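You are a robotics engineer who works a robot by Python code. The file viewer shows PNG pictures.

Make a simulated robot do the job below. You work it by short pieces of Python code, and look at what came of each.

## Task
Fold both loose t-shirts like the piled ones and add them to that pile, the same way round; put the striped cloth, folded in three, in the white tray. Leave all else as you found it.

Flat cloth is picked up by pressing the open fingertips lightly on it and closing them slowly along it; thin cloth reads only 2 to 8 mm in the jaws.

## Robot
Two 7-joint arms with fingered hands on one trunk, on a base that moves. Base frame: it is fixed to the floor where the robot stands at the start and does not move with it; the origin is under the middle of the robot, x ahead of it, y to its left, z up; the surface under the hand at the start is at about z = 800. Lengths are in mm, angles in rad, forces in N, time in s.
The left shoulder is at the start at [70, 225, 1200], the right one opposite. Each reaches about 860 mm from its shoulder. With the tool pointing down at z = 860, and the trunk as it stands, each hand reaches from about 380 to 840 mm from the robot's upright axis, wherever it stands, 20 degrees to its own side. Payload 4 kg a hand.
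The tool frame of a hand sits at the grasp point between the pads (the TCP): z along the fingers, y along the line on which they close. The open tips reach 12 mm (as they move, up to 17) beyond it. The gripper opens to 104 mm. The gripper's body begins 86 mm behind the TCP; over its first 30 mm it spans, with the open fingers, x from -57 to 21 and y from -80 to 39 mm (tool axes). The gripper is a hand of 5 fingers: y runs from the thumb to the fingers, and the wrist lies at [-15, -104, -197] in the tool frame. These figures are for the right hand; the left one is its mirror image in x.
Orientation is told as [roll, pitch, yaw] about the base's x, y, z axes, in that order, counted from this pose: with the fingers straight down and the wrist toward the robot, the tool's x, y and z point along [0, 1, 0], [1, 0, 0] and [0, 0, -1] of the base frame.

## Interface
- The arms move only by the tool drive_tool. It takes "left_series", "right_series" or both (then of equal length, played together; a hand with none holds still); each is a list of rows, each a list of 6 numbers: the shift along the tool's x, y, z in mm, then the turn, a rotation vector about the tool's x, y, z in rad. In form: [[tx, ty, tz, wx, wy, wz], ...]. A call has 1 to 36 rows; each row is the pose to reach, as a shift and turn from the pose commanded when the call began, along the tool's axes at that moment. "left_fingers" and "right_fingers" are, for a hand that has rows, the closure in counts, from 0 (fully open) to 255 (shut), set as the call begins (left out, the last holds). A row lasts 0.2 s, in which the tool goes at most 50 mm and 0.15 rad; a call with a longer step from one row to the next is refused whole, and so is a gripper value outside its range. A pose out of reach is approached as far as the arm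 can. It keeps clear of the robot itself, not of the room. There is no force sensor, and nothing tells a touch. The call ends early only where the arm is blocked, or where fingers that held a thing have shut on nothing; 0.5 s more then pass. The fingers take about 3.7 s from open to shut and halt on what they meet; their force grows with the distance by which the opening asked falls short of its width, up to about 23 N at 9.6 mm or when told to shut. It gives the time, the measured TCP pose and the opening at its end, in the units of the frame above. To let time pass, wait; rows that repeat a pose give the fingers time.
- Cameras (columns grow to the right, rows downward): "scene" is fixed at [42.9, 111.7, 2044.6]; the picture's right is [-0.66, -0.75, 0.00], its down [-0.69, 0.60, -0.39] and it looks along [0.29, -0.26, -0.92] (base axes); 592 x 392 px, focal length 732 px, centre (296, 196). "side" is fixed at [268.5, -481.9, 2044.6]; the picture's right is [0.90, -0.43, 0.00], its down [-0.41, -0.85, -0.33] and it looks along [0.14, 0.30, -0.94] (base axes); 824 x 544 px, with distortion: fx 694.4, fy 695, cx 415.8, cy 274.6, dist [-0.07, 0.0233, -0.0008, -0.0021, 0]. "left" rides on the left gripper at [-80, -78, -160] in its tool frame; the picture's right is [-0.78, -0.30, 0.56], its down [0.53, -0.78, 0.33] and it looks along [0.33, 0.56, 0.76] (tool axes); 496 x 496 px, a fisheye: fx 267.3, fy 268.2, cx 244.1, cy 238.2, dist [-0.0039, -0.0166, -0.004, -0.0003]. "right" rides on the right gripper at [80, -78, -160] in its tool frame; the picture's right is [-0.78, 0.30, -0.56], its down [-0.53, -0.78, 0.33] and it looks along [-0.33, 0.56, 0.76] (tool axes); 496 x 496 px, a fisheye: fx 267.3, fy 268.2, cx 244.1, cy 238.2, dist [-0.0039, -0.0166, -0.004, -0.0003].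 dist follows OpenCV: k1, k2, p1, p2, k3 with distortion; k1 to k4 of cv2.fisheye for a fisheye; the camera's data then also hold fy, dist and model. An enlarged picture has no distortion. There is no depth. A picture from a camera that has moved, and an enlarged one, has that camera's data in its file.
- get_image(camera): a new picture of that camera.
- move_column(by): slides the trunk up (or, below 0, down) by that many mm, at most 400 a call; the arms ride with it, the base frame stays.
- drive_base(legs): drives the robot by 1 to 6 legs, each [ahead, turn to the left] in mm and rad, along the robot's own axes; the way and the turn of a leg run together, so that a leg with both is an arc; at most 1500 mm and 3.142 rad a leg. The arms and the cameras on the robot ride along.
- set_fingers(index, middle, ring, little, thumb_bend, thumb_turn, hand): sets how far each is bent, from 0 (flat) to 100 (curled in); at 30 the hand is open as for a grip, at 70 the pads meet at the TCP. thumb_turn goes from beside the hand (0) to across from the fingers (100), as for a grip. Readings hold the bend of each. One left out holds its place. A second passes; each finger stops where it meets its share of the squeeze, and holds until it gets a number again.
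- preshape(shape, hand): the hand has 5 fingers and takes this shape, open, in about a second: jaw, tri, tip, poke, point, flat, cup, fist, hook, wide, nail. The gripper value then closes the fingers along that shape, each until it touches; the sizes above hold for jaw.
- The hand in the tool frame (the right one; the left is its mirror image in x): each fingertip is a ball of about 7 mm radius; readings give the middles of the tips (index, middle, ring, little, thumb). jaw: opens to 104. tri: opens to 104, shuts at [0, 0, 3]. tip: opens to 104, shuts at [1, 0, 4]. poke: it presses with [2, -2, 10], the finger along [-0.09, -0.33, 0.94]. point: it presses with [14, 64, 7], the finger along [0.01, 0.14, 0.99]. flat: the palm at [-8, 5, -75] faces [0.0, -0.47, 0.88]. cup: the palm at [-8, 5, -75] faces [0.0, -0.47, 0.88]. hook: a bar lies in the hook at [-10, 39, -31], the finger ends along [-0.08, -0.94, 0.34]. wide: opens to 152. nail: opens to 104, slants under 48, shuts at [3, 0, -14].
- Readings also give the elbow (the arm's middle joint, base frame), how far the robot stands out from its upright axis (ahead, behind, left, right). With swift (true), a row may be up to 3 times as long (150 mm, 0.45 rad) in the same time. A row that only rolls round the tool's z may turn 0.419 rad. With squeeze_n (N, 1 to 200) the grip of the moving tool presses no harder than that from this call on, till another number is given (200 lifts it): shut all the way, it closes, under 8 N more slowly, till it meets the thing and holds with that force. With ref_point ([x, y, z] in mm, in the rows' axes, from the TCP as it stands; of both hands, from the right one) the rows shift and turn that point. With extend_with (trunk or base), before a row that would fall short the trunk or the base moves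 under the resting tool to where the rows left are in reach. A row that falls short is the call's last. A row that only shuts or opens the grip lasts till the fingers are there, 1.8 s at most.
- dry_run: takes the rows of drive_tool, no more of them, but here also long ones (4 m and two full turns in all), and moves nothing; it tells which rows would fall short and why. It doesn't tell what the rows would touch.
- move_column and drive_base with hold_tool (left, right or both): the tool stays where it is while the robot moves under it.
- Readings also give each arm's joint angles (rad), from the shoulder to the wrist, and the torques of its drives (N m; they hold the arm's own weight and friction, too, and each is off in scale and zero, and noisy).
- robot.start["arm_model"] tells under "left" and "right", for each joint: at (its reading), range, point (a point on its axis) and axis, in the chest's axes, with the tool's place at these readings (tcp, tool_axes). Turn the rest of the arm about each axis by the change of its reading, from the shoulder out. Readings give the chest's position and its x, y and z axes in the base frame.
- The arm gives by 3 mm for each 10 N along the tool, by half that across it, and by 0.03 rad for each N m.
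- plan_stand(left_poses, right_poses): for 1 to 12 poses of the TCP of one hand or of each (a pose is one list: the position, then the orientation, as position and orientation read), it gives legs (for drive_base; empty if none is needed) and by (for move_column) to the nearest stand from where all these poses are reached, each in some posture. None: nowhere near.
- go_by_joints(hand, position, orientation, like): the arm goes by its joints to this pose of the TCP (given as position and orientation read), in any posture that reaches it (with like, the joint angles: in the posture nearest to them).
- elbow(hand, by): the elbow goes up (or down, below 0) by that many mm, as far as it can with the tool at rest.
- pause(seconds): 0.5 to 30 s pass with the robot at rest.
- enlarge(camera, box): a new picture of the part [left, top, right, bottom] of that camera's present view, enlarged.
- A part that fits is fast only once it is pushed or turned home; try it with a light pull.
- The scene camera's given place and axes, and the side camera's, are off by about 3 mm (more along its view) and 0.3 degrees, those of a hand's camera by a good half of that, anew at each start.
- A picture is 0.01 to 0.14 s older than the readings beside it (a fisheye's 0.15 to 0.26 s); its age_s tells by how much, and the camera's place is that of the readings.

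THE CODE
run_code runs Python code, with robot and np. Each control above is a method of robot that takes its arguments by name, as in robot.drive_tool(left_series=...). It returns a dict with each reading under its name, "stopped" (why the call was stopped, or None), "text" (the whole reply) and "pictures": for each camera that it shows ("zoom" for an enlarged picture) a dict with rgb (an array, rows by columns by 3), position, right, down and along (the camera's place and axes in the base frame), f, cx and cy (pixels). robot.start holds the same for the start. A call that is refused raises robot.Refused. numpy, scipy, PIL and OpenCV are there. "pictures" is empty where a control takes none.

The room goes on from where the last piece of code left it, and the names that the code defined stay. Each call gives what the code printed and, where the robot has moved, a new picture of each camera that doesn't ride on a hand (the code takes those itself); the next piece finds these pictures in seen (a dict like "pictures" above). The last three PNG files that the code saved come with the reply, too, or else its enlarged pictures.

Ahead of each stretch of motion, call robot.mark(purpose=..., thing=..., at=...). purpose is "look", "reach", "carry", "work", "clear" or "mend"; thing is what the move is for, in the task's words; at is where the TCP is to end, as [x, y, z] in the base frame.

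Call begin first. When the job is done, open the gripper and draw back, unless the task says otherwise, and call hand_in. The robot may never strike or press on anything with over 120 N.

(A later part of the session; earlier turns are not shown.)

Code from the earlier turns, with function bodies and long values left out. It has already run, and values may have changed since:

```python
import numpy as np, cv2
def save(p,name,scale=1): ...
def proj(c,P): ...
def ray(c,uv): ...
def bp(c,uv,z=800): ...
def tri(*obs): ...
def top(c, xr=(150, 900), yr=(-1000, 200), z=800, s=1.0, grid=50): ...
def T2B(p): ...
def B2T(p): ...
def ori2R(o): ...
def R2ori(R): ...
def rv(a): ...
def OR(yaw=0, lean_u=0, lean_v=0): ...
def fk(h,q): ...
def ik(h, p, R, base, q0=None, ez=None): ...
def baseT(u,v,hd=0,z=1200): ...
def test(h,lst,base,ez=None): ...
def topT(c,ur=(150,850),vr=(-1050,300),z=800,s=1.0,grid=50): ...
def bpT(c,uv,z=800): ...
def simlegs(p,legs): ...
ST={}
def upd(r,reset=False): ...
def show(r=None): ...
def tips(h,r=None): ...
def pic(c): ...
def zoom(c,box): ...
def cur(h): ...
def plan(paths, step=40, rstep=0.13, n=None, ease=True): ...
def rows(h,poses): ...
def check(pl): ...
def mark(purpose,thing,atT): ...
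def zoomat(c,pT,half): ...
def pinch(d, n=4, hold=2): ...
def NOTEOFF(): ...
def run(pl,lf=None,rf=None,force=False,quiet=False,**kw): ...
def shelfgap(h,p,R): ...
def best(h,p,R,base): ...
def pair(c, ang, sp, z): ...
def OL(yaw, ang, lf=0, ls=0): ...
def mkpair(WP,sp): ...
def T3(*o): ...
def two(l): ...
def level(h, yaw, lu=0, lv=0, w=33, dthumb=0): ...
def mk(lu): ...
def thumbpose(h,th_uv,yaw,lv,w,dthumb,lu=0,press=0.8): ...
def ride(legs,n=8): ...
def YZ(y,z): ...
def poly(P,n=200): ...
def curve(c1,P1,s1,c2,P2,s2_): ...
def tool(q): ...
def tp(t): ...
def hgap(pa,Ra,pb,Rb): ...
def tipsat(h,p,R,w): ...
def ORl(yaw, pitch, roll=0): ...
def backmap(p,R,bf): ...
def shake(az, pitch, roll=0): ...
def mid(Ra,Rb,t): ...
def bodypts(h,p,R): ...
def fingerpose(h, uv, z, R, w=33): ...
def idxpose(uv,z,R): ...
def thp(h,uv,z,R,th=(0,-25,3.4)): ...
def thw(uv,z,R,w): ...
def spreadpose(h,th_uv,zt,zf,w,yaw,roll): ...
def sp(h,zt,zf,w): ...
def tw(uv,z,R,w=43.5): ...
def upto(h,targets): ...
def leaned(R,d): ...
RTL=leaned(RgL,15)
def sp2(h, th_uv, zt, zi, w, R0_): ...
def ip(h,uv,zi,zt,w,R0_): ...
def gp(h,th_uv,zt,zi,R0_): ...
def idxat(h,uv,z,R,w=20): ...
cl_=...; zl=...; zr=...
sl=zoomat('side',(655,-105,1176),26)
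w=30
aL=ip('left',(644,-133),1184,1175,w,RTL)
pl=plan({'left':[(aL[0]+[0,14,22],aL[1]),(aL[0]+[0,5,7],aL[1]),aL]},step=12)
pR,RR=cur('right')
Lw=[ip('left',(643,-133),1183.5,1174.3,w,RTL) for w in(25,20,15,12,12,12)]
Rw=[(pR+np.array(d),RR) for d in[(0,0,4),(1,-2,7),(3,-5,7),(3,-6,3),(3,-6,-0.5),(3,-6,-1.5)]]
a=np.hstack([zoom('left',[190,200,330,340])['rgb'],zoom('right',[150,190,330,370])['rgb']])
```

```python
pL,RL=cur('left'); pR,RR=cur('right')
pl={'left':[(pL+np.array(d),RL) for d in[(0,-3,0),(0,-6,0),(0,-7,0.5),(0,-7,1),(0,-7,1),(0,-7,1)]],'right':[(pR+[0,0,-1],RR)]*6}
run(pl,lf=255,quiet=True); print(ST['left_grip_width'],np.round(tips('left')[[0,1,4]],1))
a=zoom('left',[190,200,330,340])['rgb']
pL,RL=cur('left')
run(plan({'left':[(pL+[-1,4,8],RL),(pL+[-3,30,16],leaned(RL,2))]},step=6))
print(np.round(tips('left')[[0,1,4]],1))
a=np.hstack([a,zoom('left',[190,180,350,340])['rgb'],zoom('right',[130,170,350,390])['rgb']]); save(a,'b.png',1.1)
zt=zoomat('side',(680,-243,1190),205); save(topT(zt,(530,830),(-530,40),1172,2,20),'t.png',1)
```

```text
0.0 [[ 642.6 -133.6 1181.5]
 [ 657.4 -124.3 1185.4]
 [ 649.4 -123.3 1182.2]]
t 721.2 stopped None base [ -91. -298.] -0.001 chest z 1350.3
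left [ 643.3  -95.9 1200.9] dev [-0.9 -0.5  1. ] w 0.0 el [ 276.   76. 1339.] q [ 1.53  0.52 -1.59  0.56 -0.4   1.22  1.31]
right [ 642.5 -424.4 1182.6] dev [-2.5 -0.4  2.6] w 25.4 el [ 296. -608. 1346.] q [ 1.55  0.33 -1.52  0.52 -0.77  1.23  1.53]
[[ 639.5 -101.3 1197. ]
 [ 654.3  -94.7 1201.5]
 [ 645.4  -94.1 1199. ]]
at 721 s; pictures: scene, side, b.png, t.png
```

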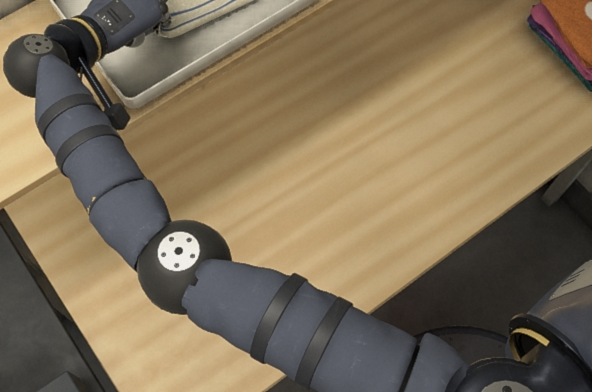

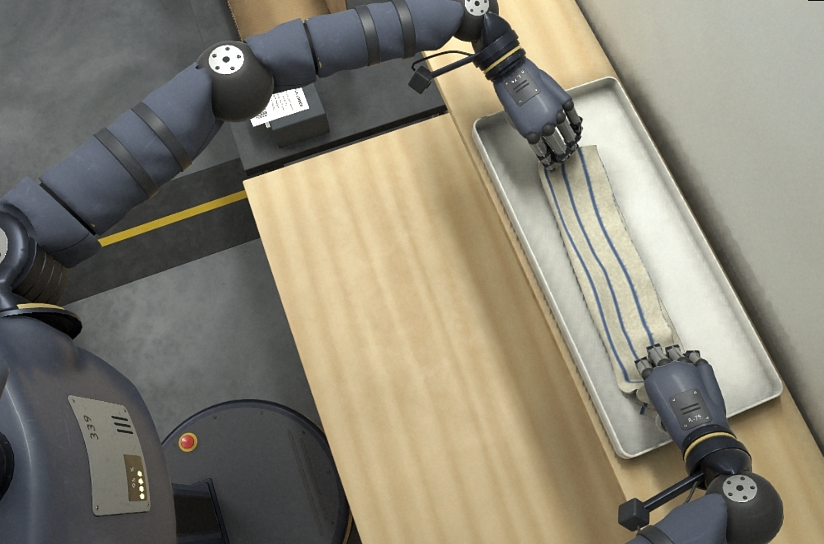

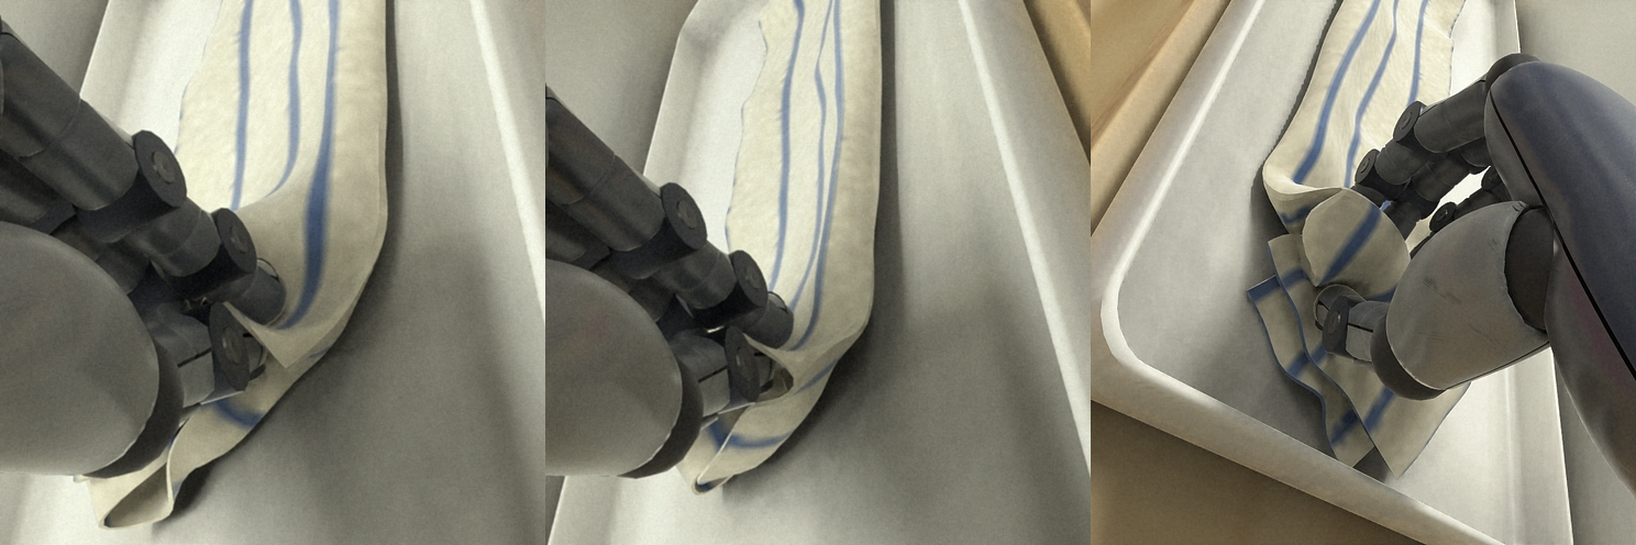

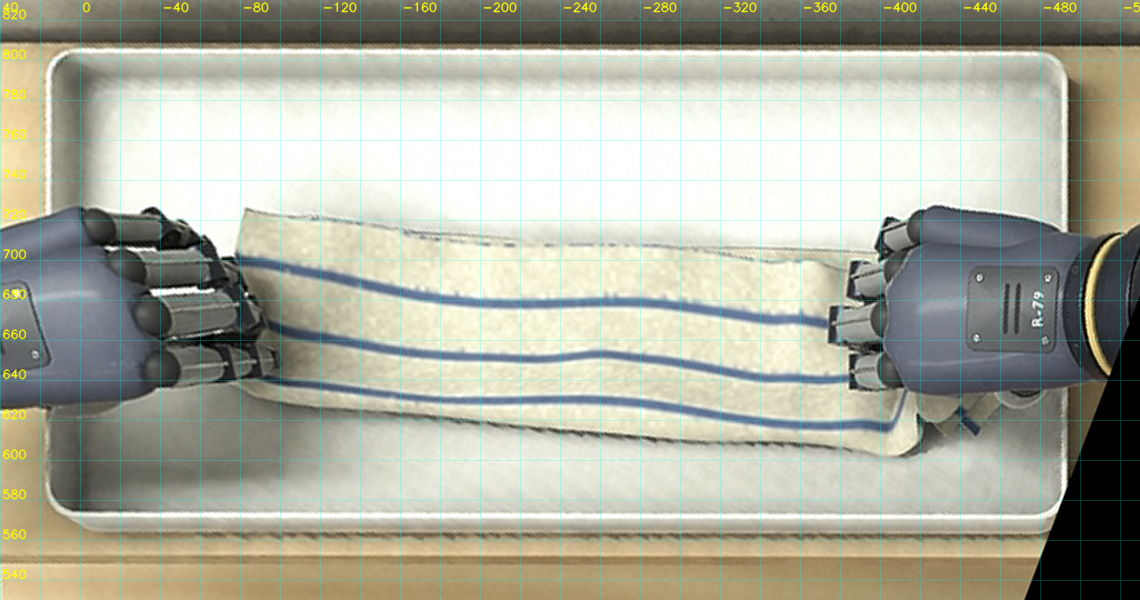

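```python
pL,RL=cur('left')
pl=plan({'left':[(pL+[-6,40,2],leaned(RL,1))]},step=5)
if check(pl):
    run(pl)
    print(np.round(tips('left')[[0,1,4]],1),np.round(tips('right')[[0,1,4]],1))
    a=np.hstack([zoom('left',[170,150,370,350])['rgb'],zoom('right',[130,170,350,390])['rgb']]); save(a,'b.png',1.6)
    zt=zoomat('side',(680,-243,1190),205); save(topT(zt,(530,830),(-530,40),1172,2,20),'t.png',1)
```

```text
left 10 rows; shelf gap 47
every row is in reach
t 723.6 stopped None base [ -91. -298.] -0.001 chest z 1350.3
left [ 637.5  -56.  1202.9] dev [-0.6 -0.6  1. ] w 0.0 el [ 270.   88. 1338.] q [ 1.53  0.55 -1.58  0.51 -0.4   1.3   1.26]
right [ 642.6 -424.3 1182.3] dev [-2.4 -0.3  2.3] w 25.1 el [ 296. -608. 1346.] q [ 1.55  0.33 -1.52  0.52 -0.77  1.23  1.53]
[[ 633.9  -61.4 1199. ]
 [ 648.6  -54.8 1203.7]
 [ 639.7  -54.2 1201. ]] [[ 637.9 -403.3 1181. ]
 [ 653.7 -405.6 1185.7]
 [ 643.9 -441.7 1176.5]]
at 724 s; pictures: scene, side, b.png, t.png
```

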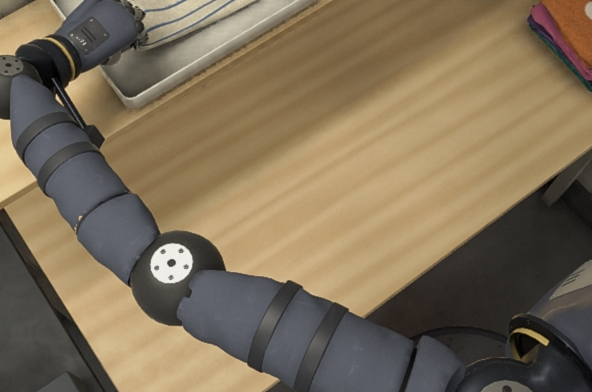

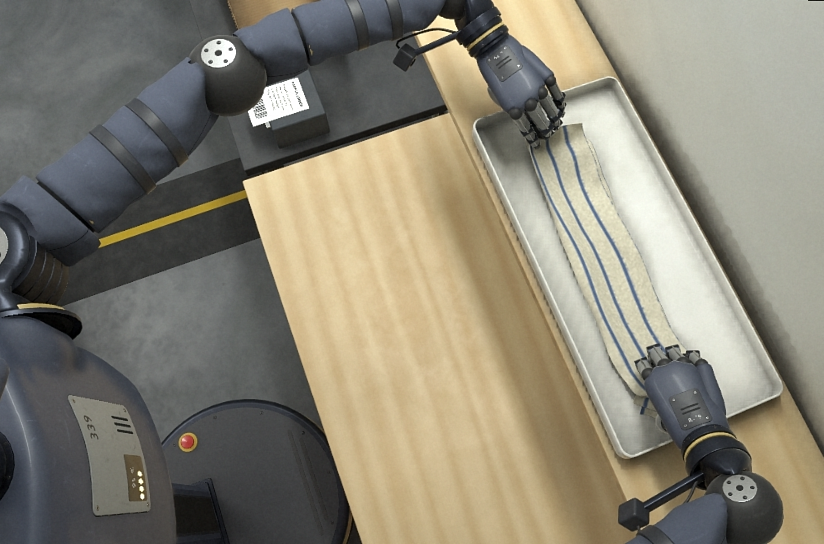

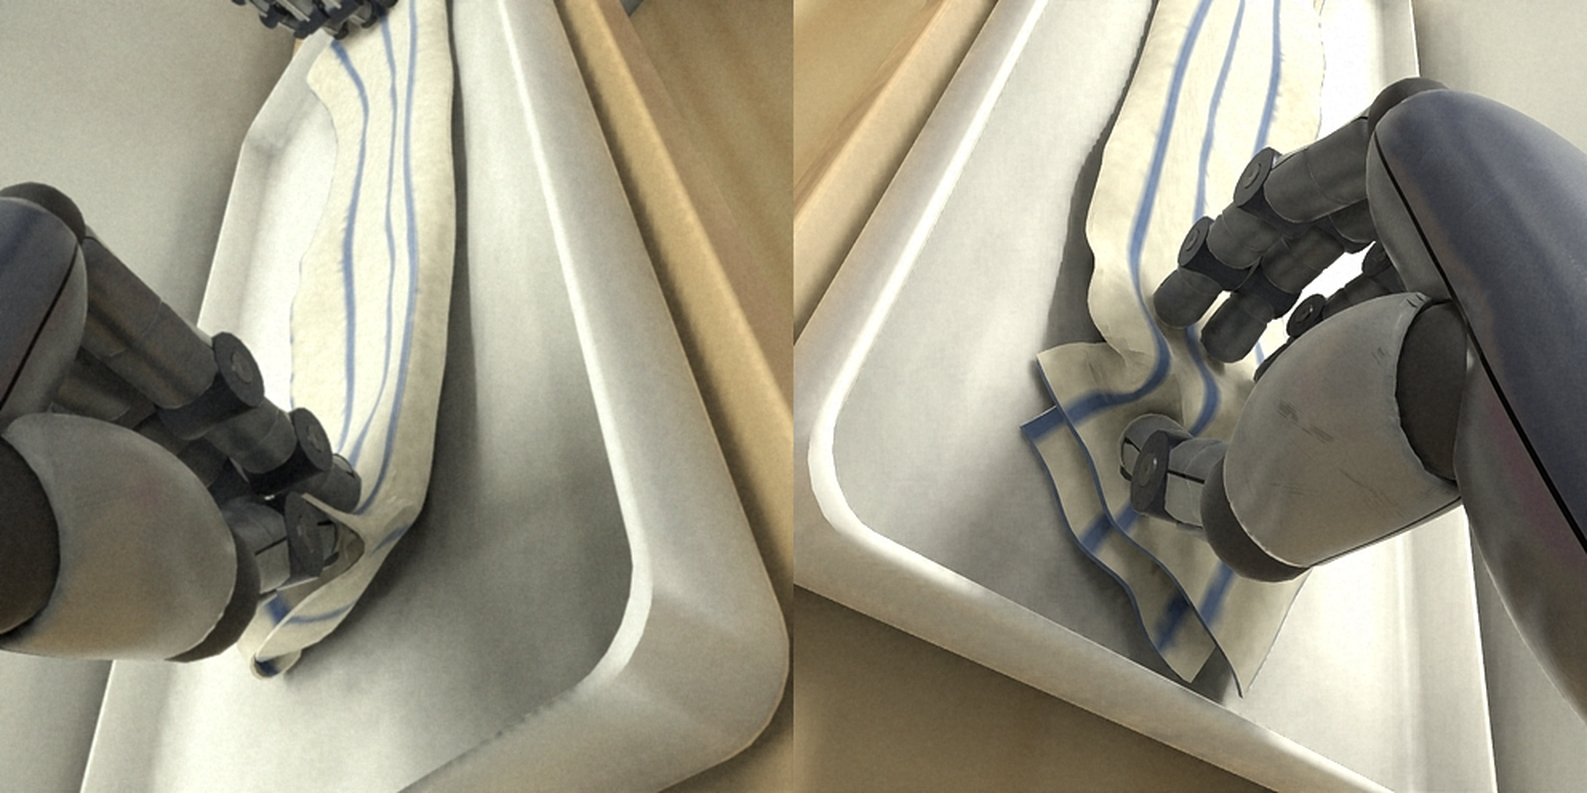

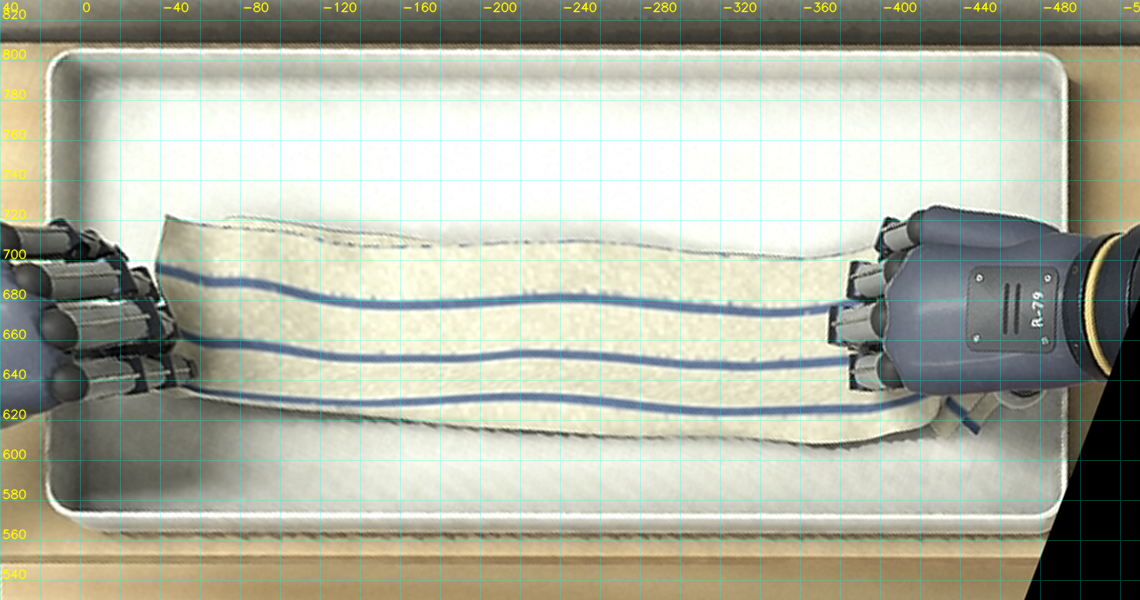

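```python
pL,RL=cur('left')
q=np.array([631,-47,1187.])
run(plan({'left':[(pL+[-4,11,-4],RL),(q,RL)]},step=4),quiet=True)
print(np.round(tips('left')[[0,1,4]],1),np.round(tips('right')[[0,1,4]],1))
a=np.hstack([zoom('left',[190,190,350,350])['rgb'],zoom('right',[130,170,350,390])['rgb']]); save(a,'b.png',1.6)
cl_=zoomat('scene',(660,-50,1175),30); save(cl_,'c.png',1.6)
```

```text
[[ 626.3  -52.7 1184.5]
 [ 641.   -46.1 1189.2]
 [ 632.1  -45.5 1186.5]] [[ 637.9 -405.3 1181. ]
 [ 653.6 -405.7 1185.6]
 [ 643.8 -441.8 1176.5]]
at 726 s; pictures: scene, side, b.png, c.png
```

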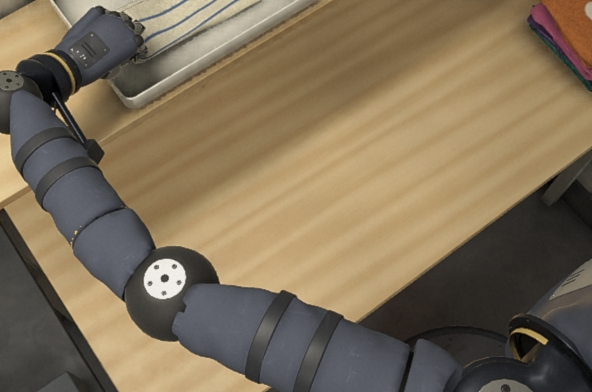

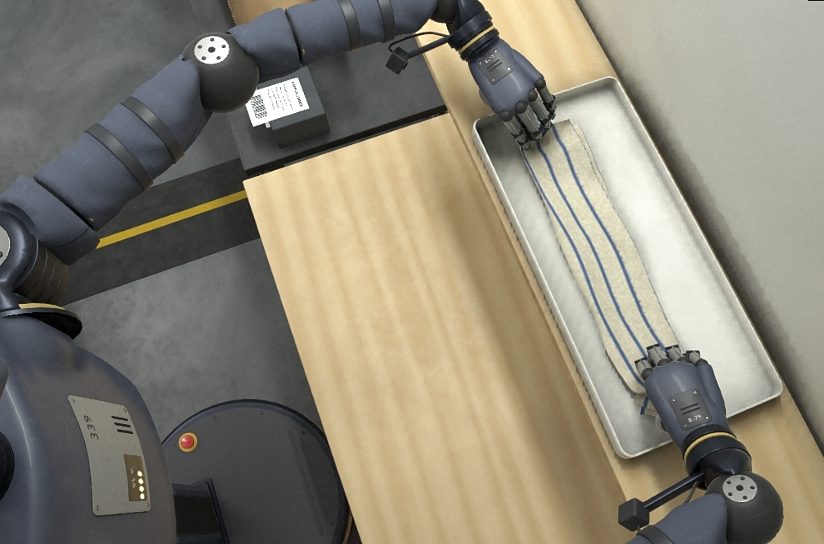

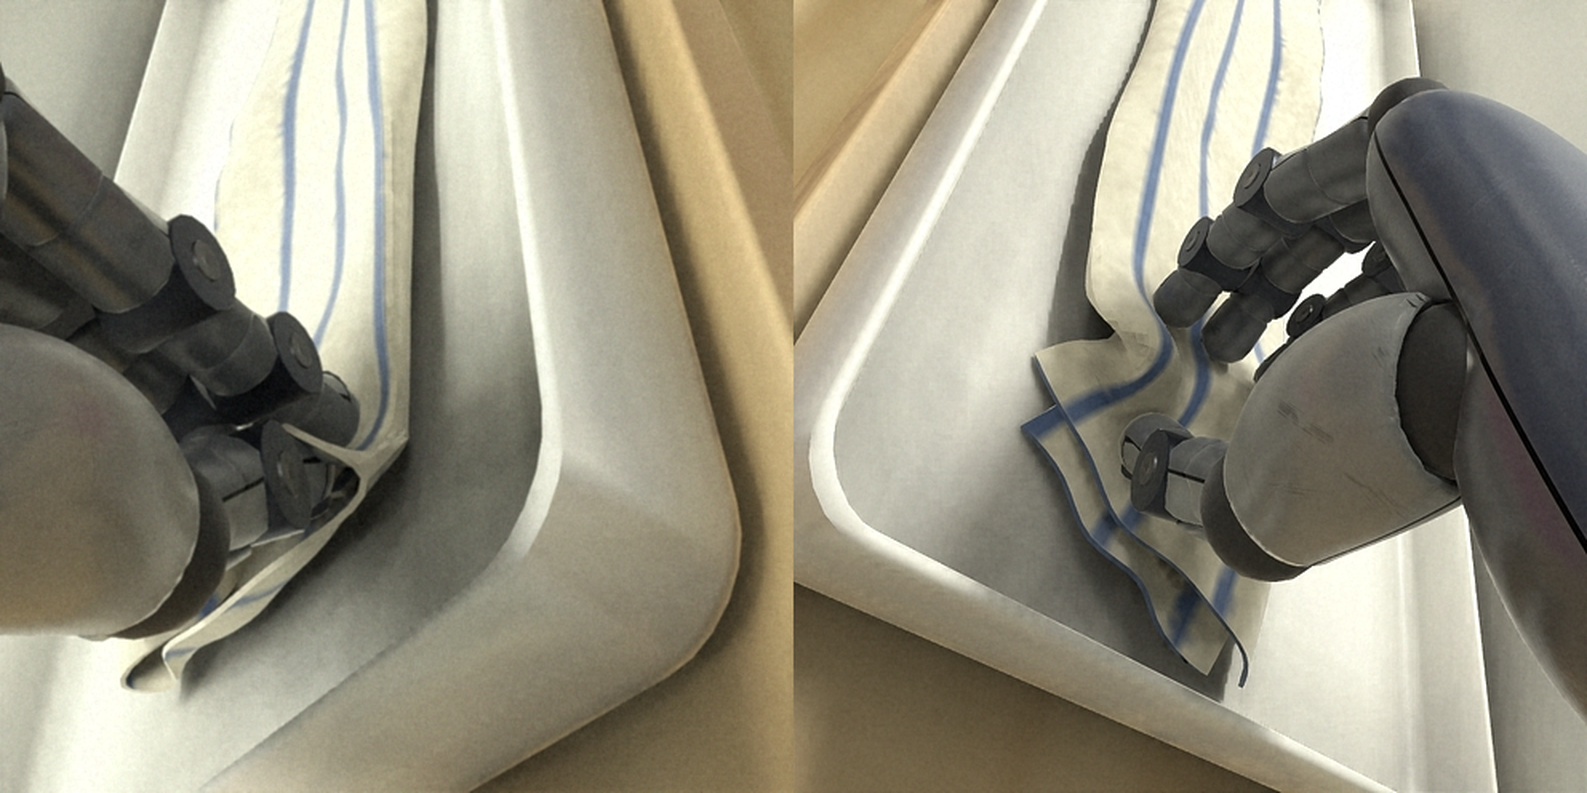

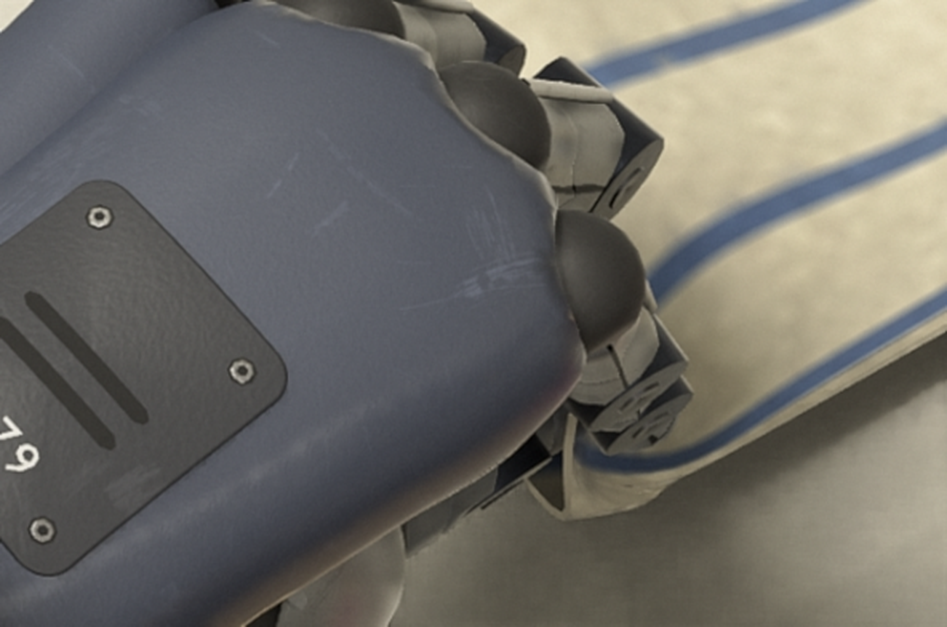

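```python
print(cur('left')); print(cur('right'))
print(tips('left')); print(tips('right'))
z=zoomat('side',(680,-243,1190),205)
save(topT(z,(530,830),(-530,40),1172,2,20),'a.png',1)
save(pic('left')['rgb'],'b.png',2)
save(pic('right')['rgb'],'c.png',2)
```

```text
(array([ 631.,  -47., 1187.]), array([[ 0.93492454, -0.08906482,  0.34348735],
       [ 0.07919743, -0.89119763, -0.44664813],
       [ 0.34589575,  0.44478561, -0.82614883]]))
(array([ 644.95299332, -423.97051606, 1179.95291811]), array([[-0.9569425 ,  0.07271681,  0.28102193],
       [ 0.13212587,  0.97112751,  0.19863061],
       [-0.25846434,  0.22720834, -0.93892095]]))
[[ 626.32964757  -52.70017332 1184.4554305 ]
 [ 641.04103404  -46.06273813 1189.1903605 ]
 [ 655.02113048  -42.56592071 1197.93674098]
 [ 665.61302245  -36.44301831 1213.72540434]
 [ 632.10438512  -45.49921533 1186.51664619]]
[[ 637.89207625 -405.25575408 1180.97482601]
 [ 653.63850213 -405.70585521 1185.56802544]
 [ 668.86923885 -412.49596968 1192.26795113]
 [ 679.306167   -414.7747121  1206.8569149 ]
 [ 643.78917868 -441.84830004 1176.48152393]]
at 726 s; pictures: a.png, b.png, c.png
```

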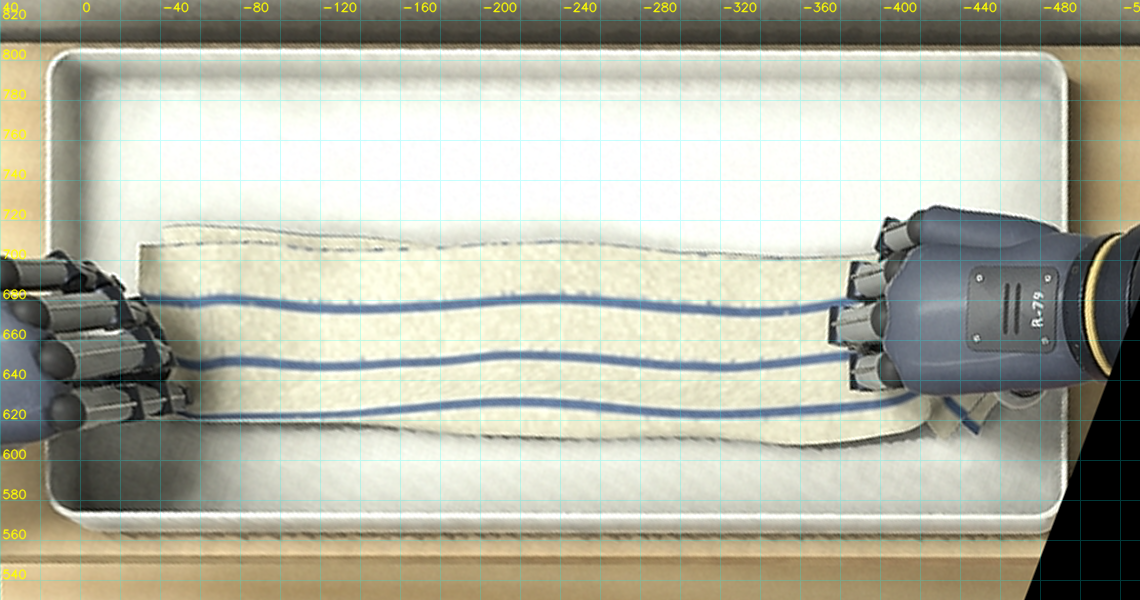

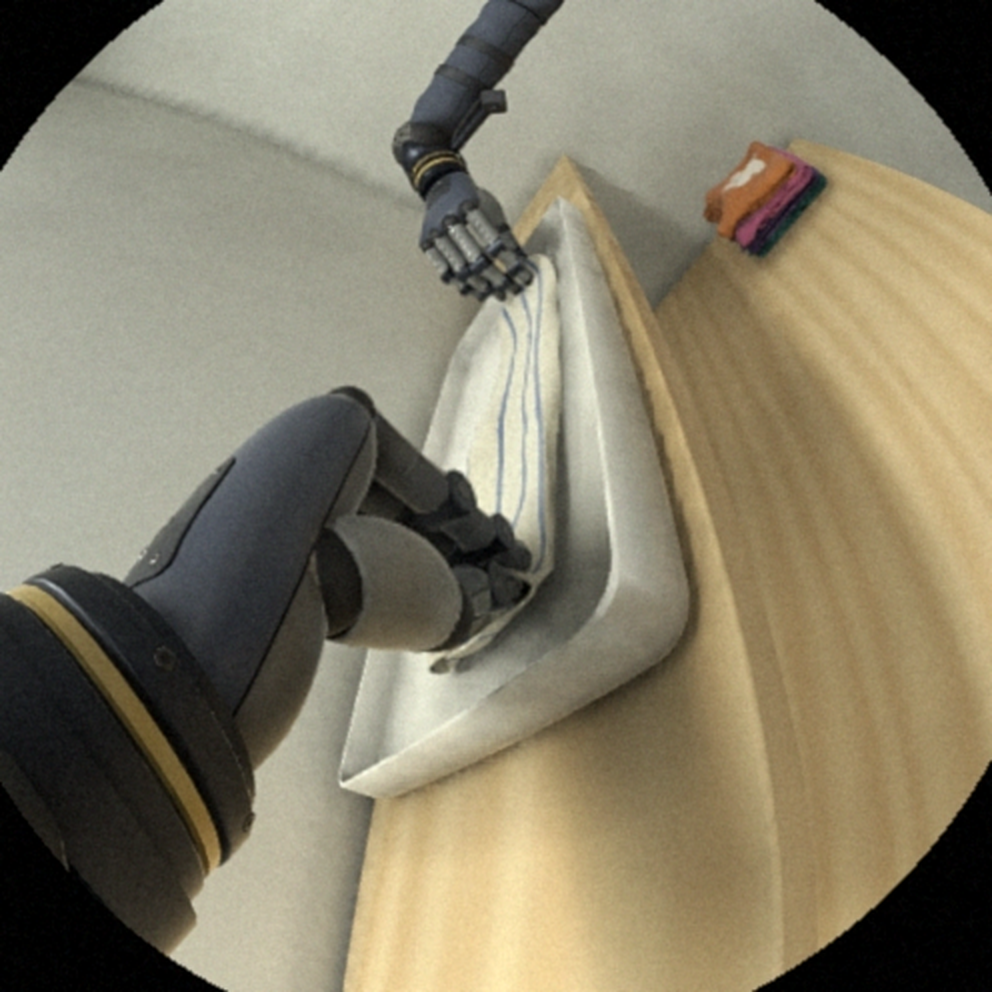

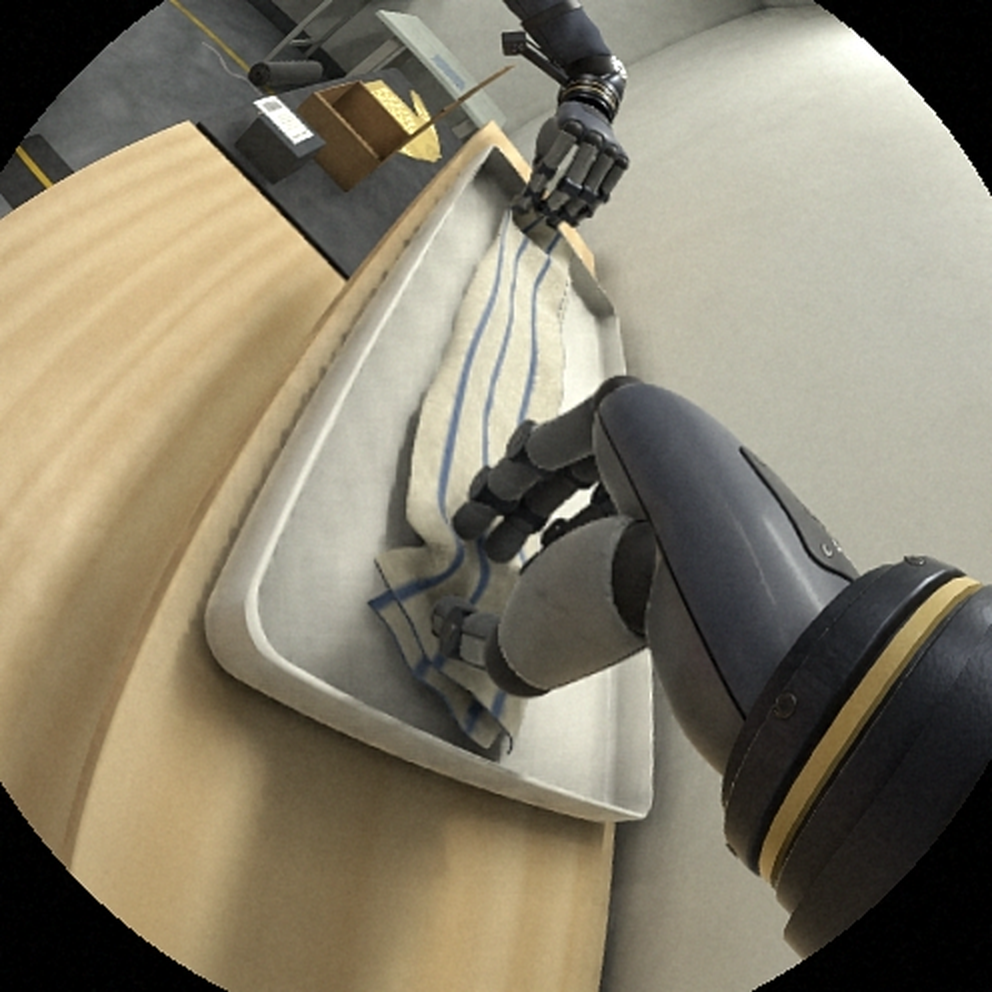

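```python
mark('clear','striped cloth',(600,-20,1270))
pl=plan({'left':[((631,-42,1185),None),((631,-36,1185),None)]},n=5,ease=False)
run(pl,lf=206,quiet=True)
print(tips('left').round(0))
save(pic('left')['rgb'],'b.png',2)
zz=zoomat('left',(640,-35,1180),70); save(zz,'a.png',1)
```

```text
[[ 626.  -56. 1189.]
 [ 642.  -54. 1195.]
 [ 655.  -51. 1205.]
 [ 665.  -45. 1220.]
 [ 631.  -26. 1179.]]
at 727 s; pictures: scene, side, b.png, a.png
```

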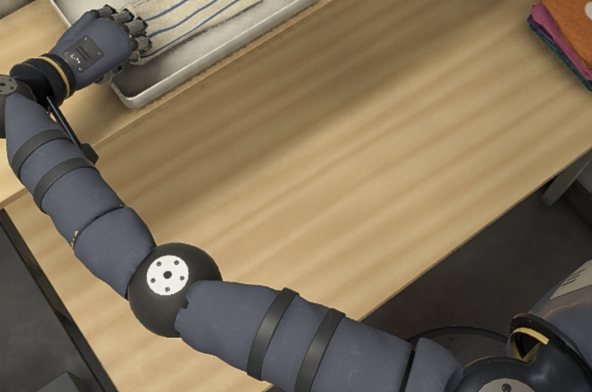

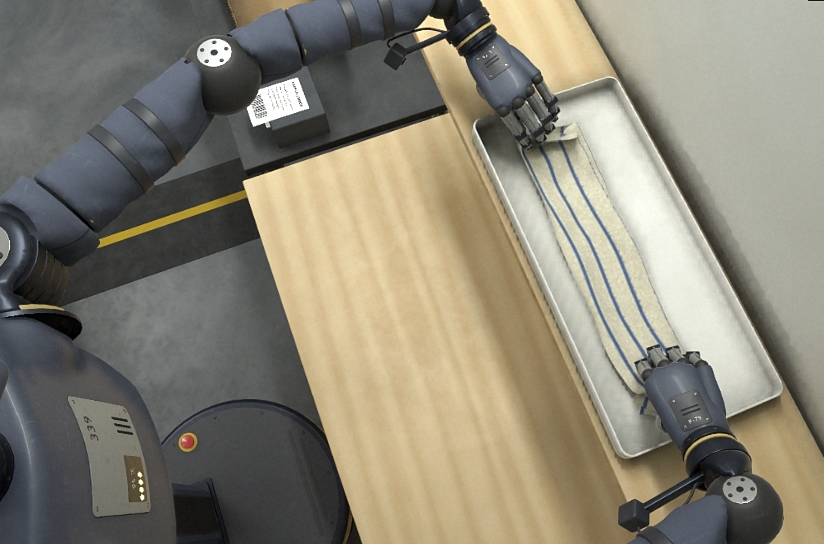

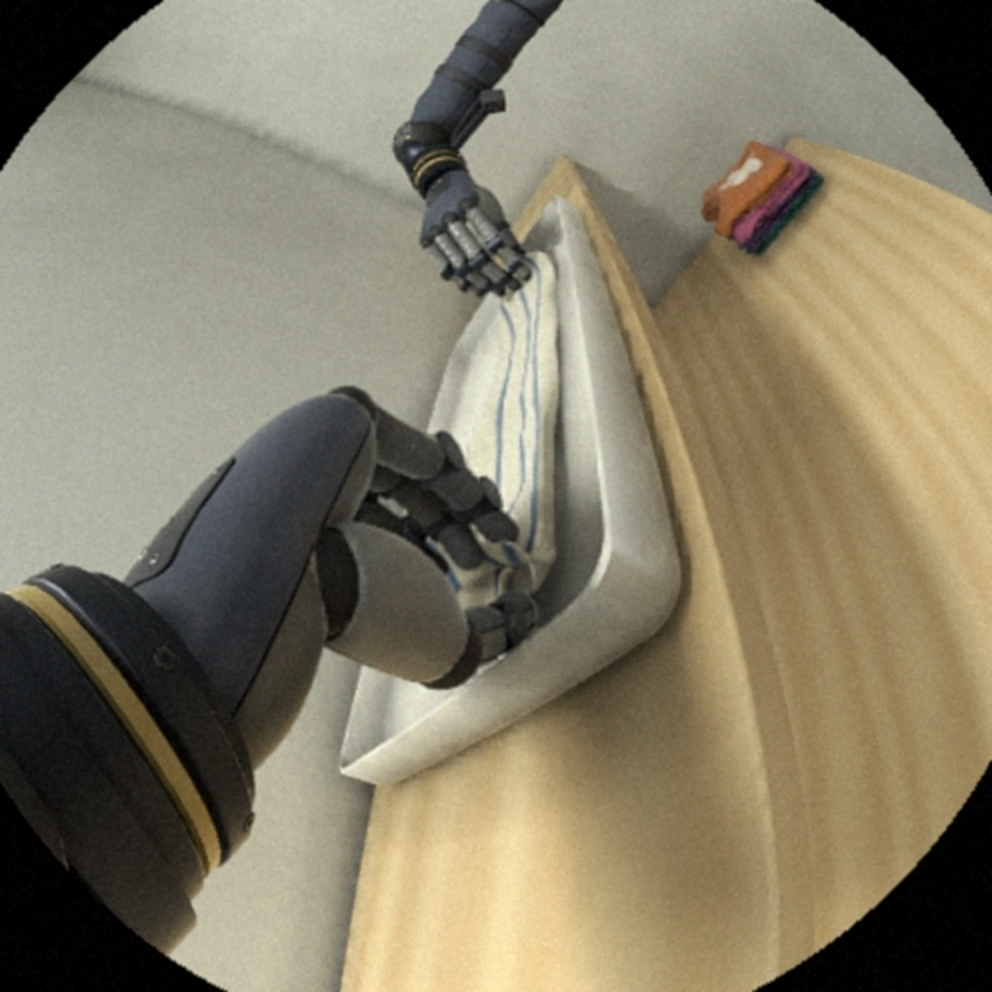

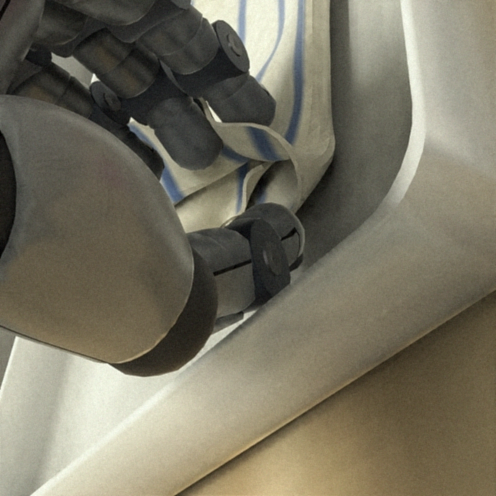

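```python
z=zoomat('side',(660,-50,1180),55); save(z,'a.png',1.3)
z2=zoomat('scene',(660,-50,1180),45); save(z2,'b.png',1.8)
z3=zoomat('right',(660,-50,1180),42); save(z3,'c.png',1.8)
```

```text
at 727 s; pictures: a.png, b.png, c.png
```

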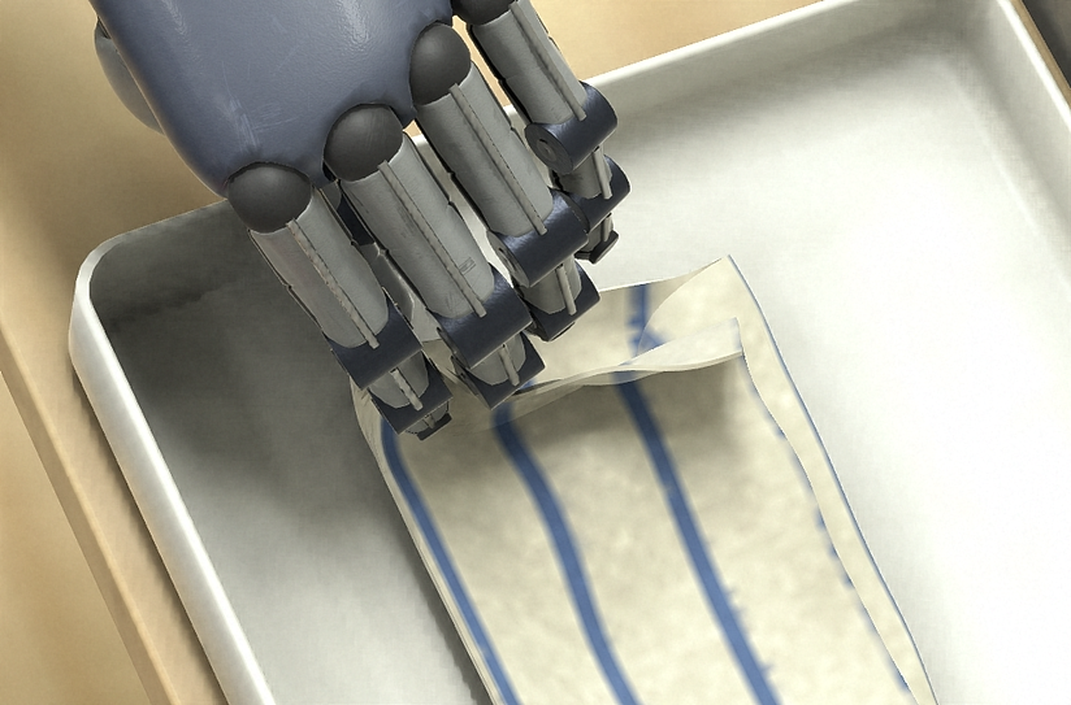

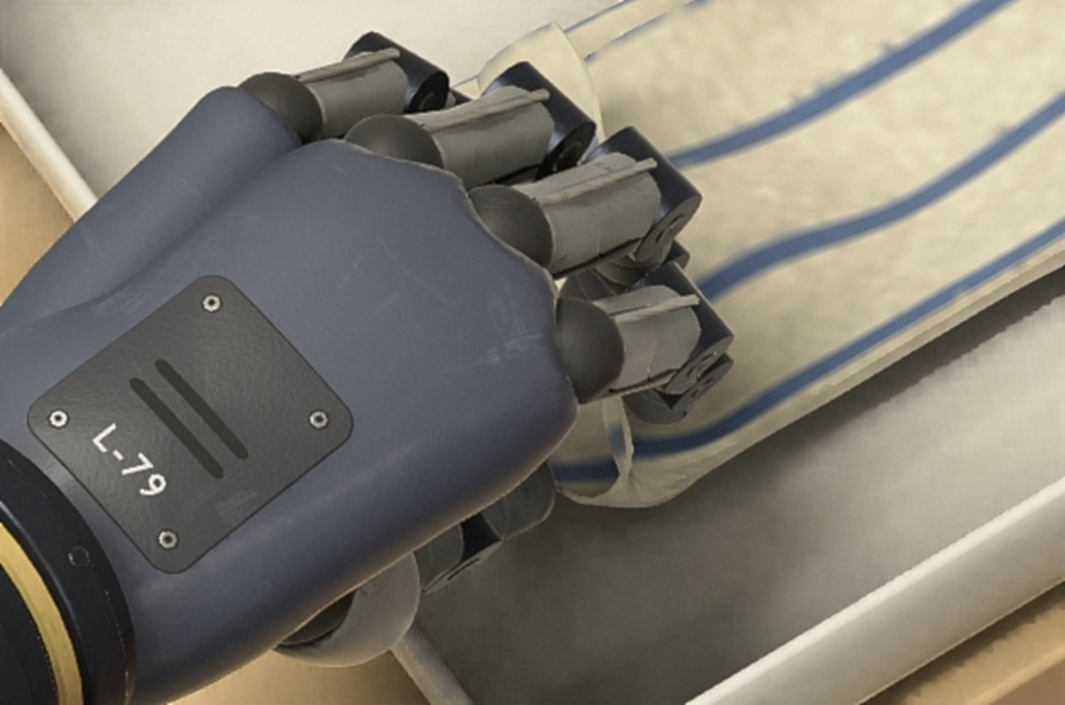

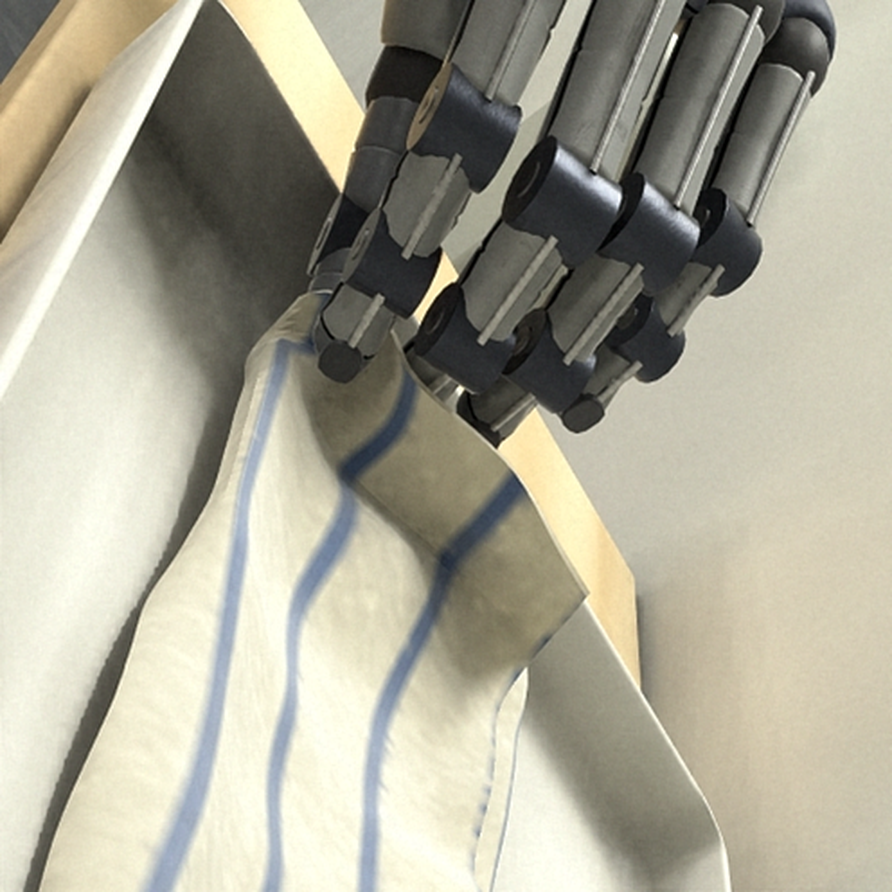

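```python
# measure lip
print(T3((z,(740,355),1.3),(z3,(586,596),1.8)))
print(T3((z,(625,378),1.3),(z3,(520,480),1.8)))
print(T3((z,(510,403),1.3),(z3,(412,378),1.8)))
p0,RL=cur('left')
wp=[]
for (u,v,zz,a) in [(628,-45,1187,-16),(630,-36,1189,-34),(630,-28,1200,-42),(615,-25,1240,-30)]:
    R=RL@rv([np.radians(a),0,0])
    p,R=idxat('left',(u,v),zz,R,20)
    print(a,p.round(0),tipsat('left',p,R,20).tolist())
    wp.append((p,R))
pl=plan({'left':wp},step=14)
check(pl)
```

```text
(array([ 689.3,  -76.6, 1204.7]), [2.7, 2.7])
(array([ 663.2,  -73. , 1204.6]), [2.9, 2.9])
(array([ 638.5,  -65.9, 1196.1]), [4.9, 4.9])
-16 [ 634.  -28. 1181.] [[628.0, -45.0, 1187.0], [644.0, -42.0, 1193.0], [657.0, -37.0, 1201.0], [637.0, -18.0, 1167.0]]
-34 [ 638.  -23. 1179.] [[630.0, -36.0, 1189.0], [646.0, -33.0, 1195.0], [659.0, -27.0, 1202.0], [643.0, -17.0, 1163.0]]
-42 [ 639.  -17. 1188.] [[630.0, -28.0, 1200.0], [646.0, -25.0, 1206.0], [659.0, -19.0, 1212.0], [644.0, -13.0, 1172.0]]
-30 [ 623.  -11. 1230.] [[615.0, -25.0, 1240.0], [631.0, -22.0, 1246.0], [644.0, -16.0, 1253.0], [627.0, -4.0, 1215.0]]
left 11 rows; shelf gap -32
left hand would fall short: row 2, 3, 4, 5, 6, 7, 8, 9, 10, 11 (row 2: the arm is stretched; short by 3.0 mm and 0.07 rad; no clear posture reaches the last pose from here; it does with the base 100.0 mm ahead and 0.0 to the left; it does with the tool turned by [0.262, -0.175, 0.419] rad about the base axes; with extend_with the robot looks for a place from which the rows are in reach)
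at 727 s; pictures: scene, side
```

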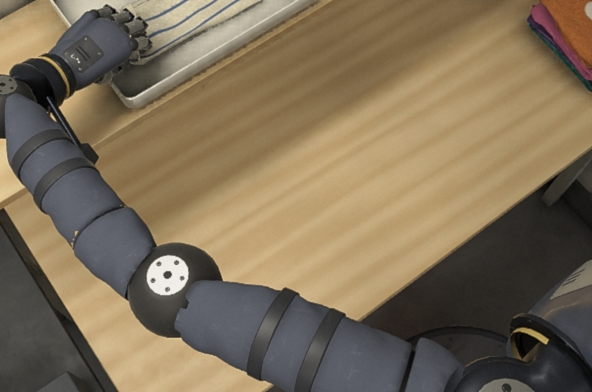

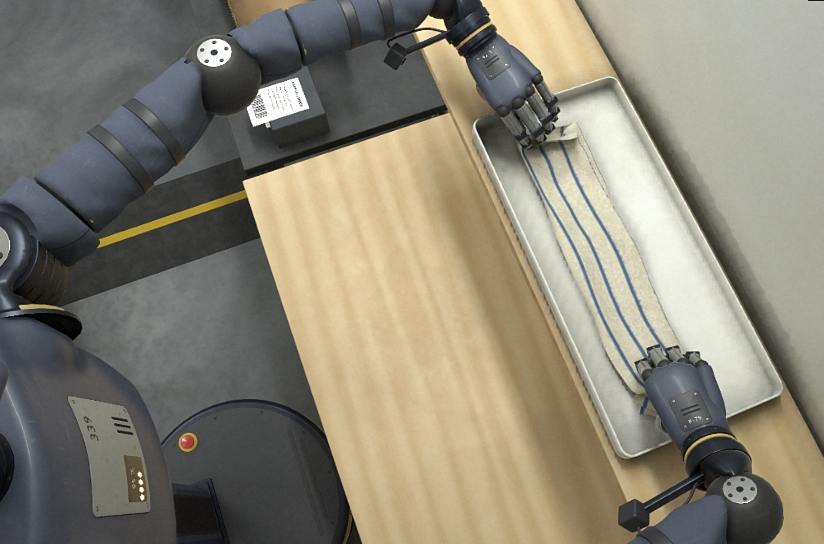

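```python
wp=[]
for (u,v,zz,a) in [(629,-46,1186,14),(632,-36,1186,30),(632,-28,1198,40),(615,-25,1240,30)]:
    R=RL@rv([np.radians(a),0,0])
    p,R=idxat('left',(u,v),zz,R,20)
    print(a,p.round(0),tipsat('left',p,R,20).tolist())
    wp.append((p,R))
pl=plan({'left':wp},step=14)
check(pl)
```

```text
14 [ 632.  -27. 1188.] [[629.0, -46.0, 1186.0], [645.0, -43.0, 1192.0], [658.0, -40.0, 1201.0], [631.0, -12.0, 1181.0]]
30 [ 633.  -18. 1192.] [[632.0, -36.0, 1186.0], [648.0, -33.0, 1192.0], [661.0, -31.0, 1201.0], [631.0, -1.0, 1190.0]]
40 [ 632.  -12. 1207.] [[632.0, -28.0, 1198.0], [648.0, -25.0, 1204.0], [661.0, -24.0, 1213.0], [629.0, 5.0, 1208.0]]
30 [ 616.   -7. 1246.] [[615.0, -25.0, 1240.0], [631.0, -22.0, 1246.0], [644.0, -20.0, 1255.0], [614.0, 10.0, 1244.0]]
left 10 rows; shelf gap 33
every row is in reach
at 727 s; pictures: scene, side
```

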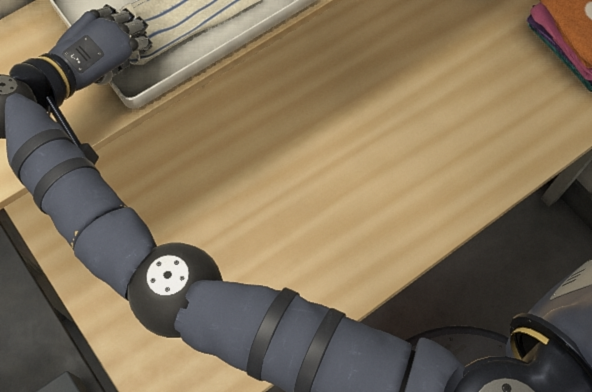

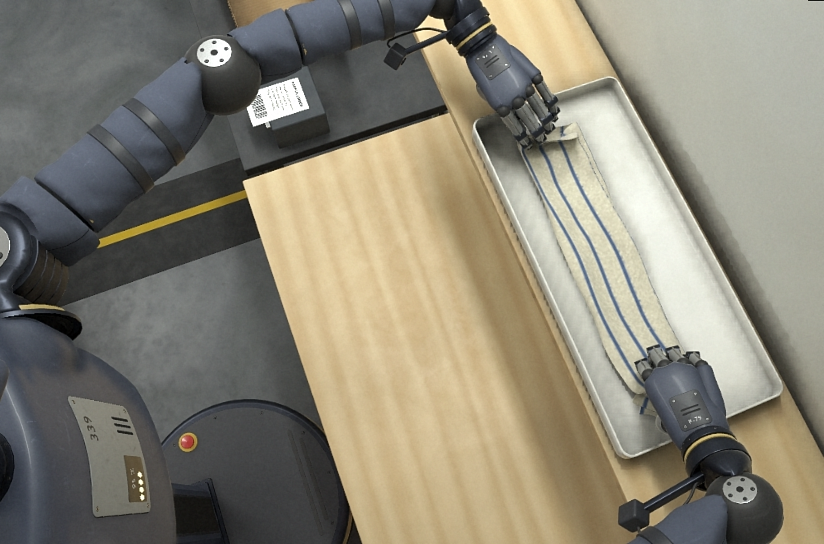

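```python
wp=[]
for (u,v,zz,a) in [(629,-52,1186,22),(634,-45,1184,44)]:
    R=RL@rv([np.radians(a),0,0])
    p,R=idxat('left',(u,v),zz,R,20)
    print(a,p.round(0),tipsat('left',p,R,20).tolist())
    wp.append((p,R))
pl=plan({'left':wp},step=14)
if check(pl):
    mark('work','striped cloth',wp[-1][0])
    run(pl,quiet=True)
    print(tips('left').round(0))
    z=zoomat('side',(660,-50,1180),55); save(z,'a.png',1.3)
    z2=zoomat('left',(650,-45,1180),90); save(z2,'b.png',1.8)
    z3=zoomat('right',(660,-50,1180),42); save(z3,'c.png',1.8)
```

```text
22 [ 631.  -34. 1190.] [[629.0, -52.0, 1186.0], [645.0, -49.0, 1192.0], [658.0, -46.0, 1201.0], [630.0, -17.0, 1186.0]]
44 [ 634.  -29. 1194.] [[634.0, -45.0, 1184.0], [650.0, -42.0, 1190.0], [663.0, -41.0, 1199.0], [631.0, -12.0, 1196.0]]
left 8 rows; shelf gap 33
every row is in reach
[[ 633.  -47. 1185.]
 [ 649.  -42. 1192.]
 [ 663.  -42. 1201.]
 [ 674.  -44. 1216.]
 [ 629.  -12. 1198.]]
at 729 s; pictures: scene, side, a.png, b.png, c.png
```

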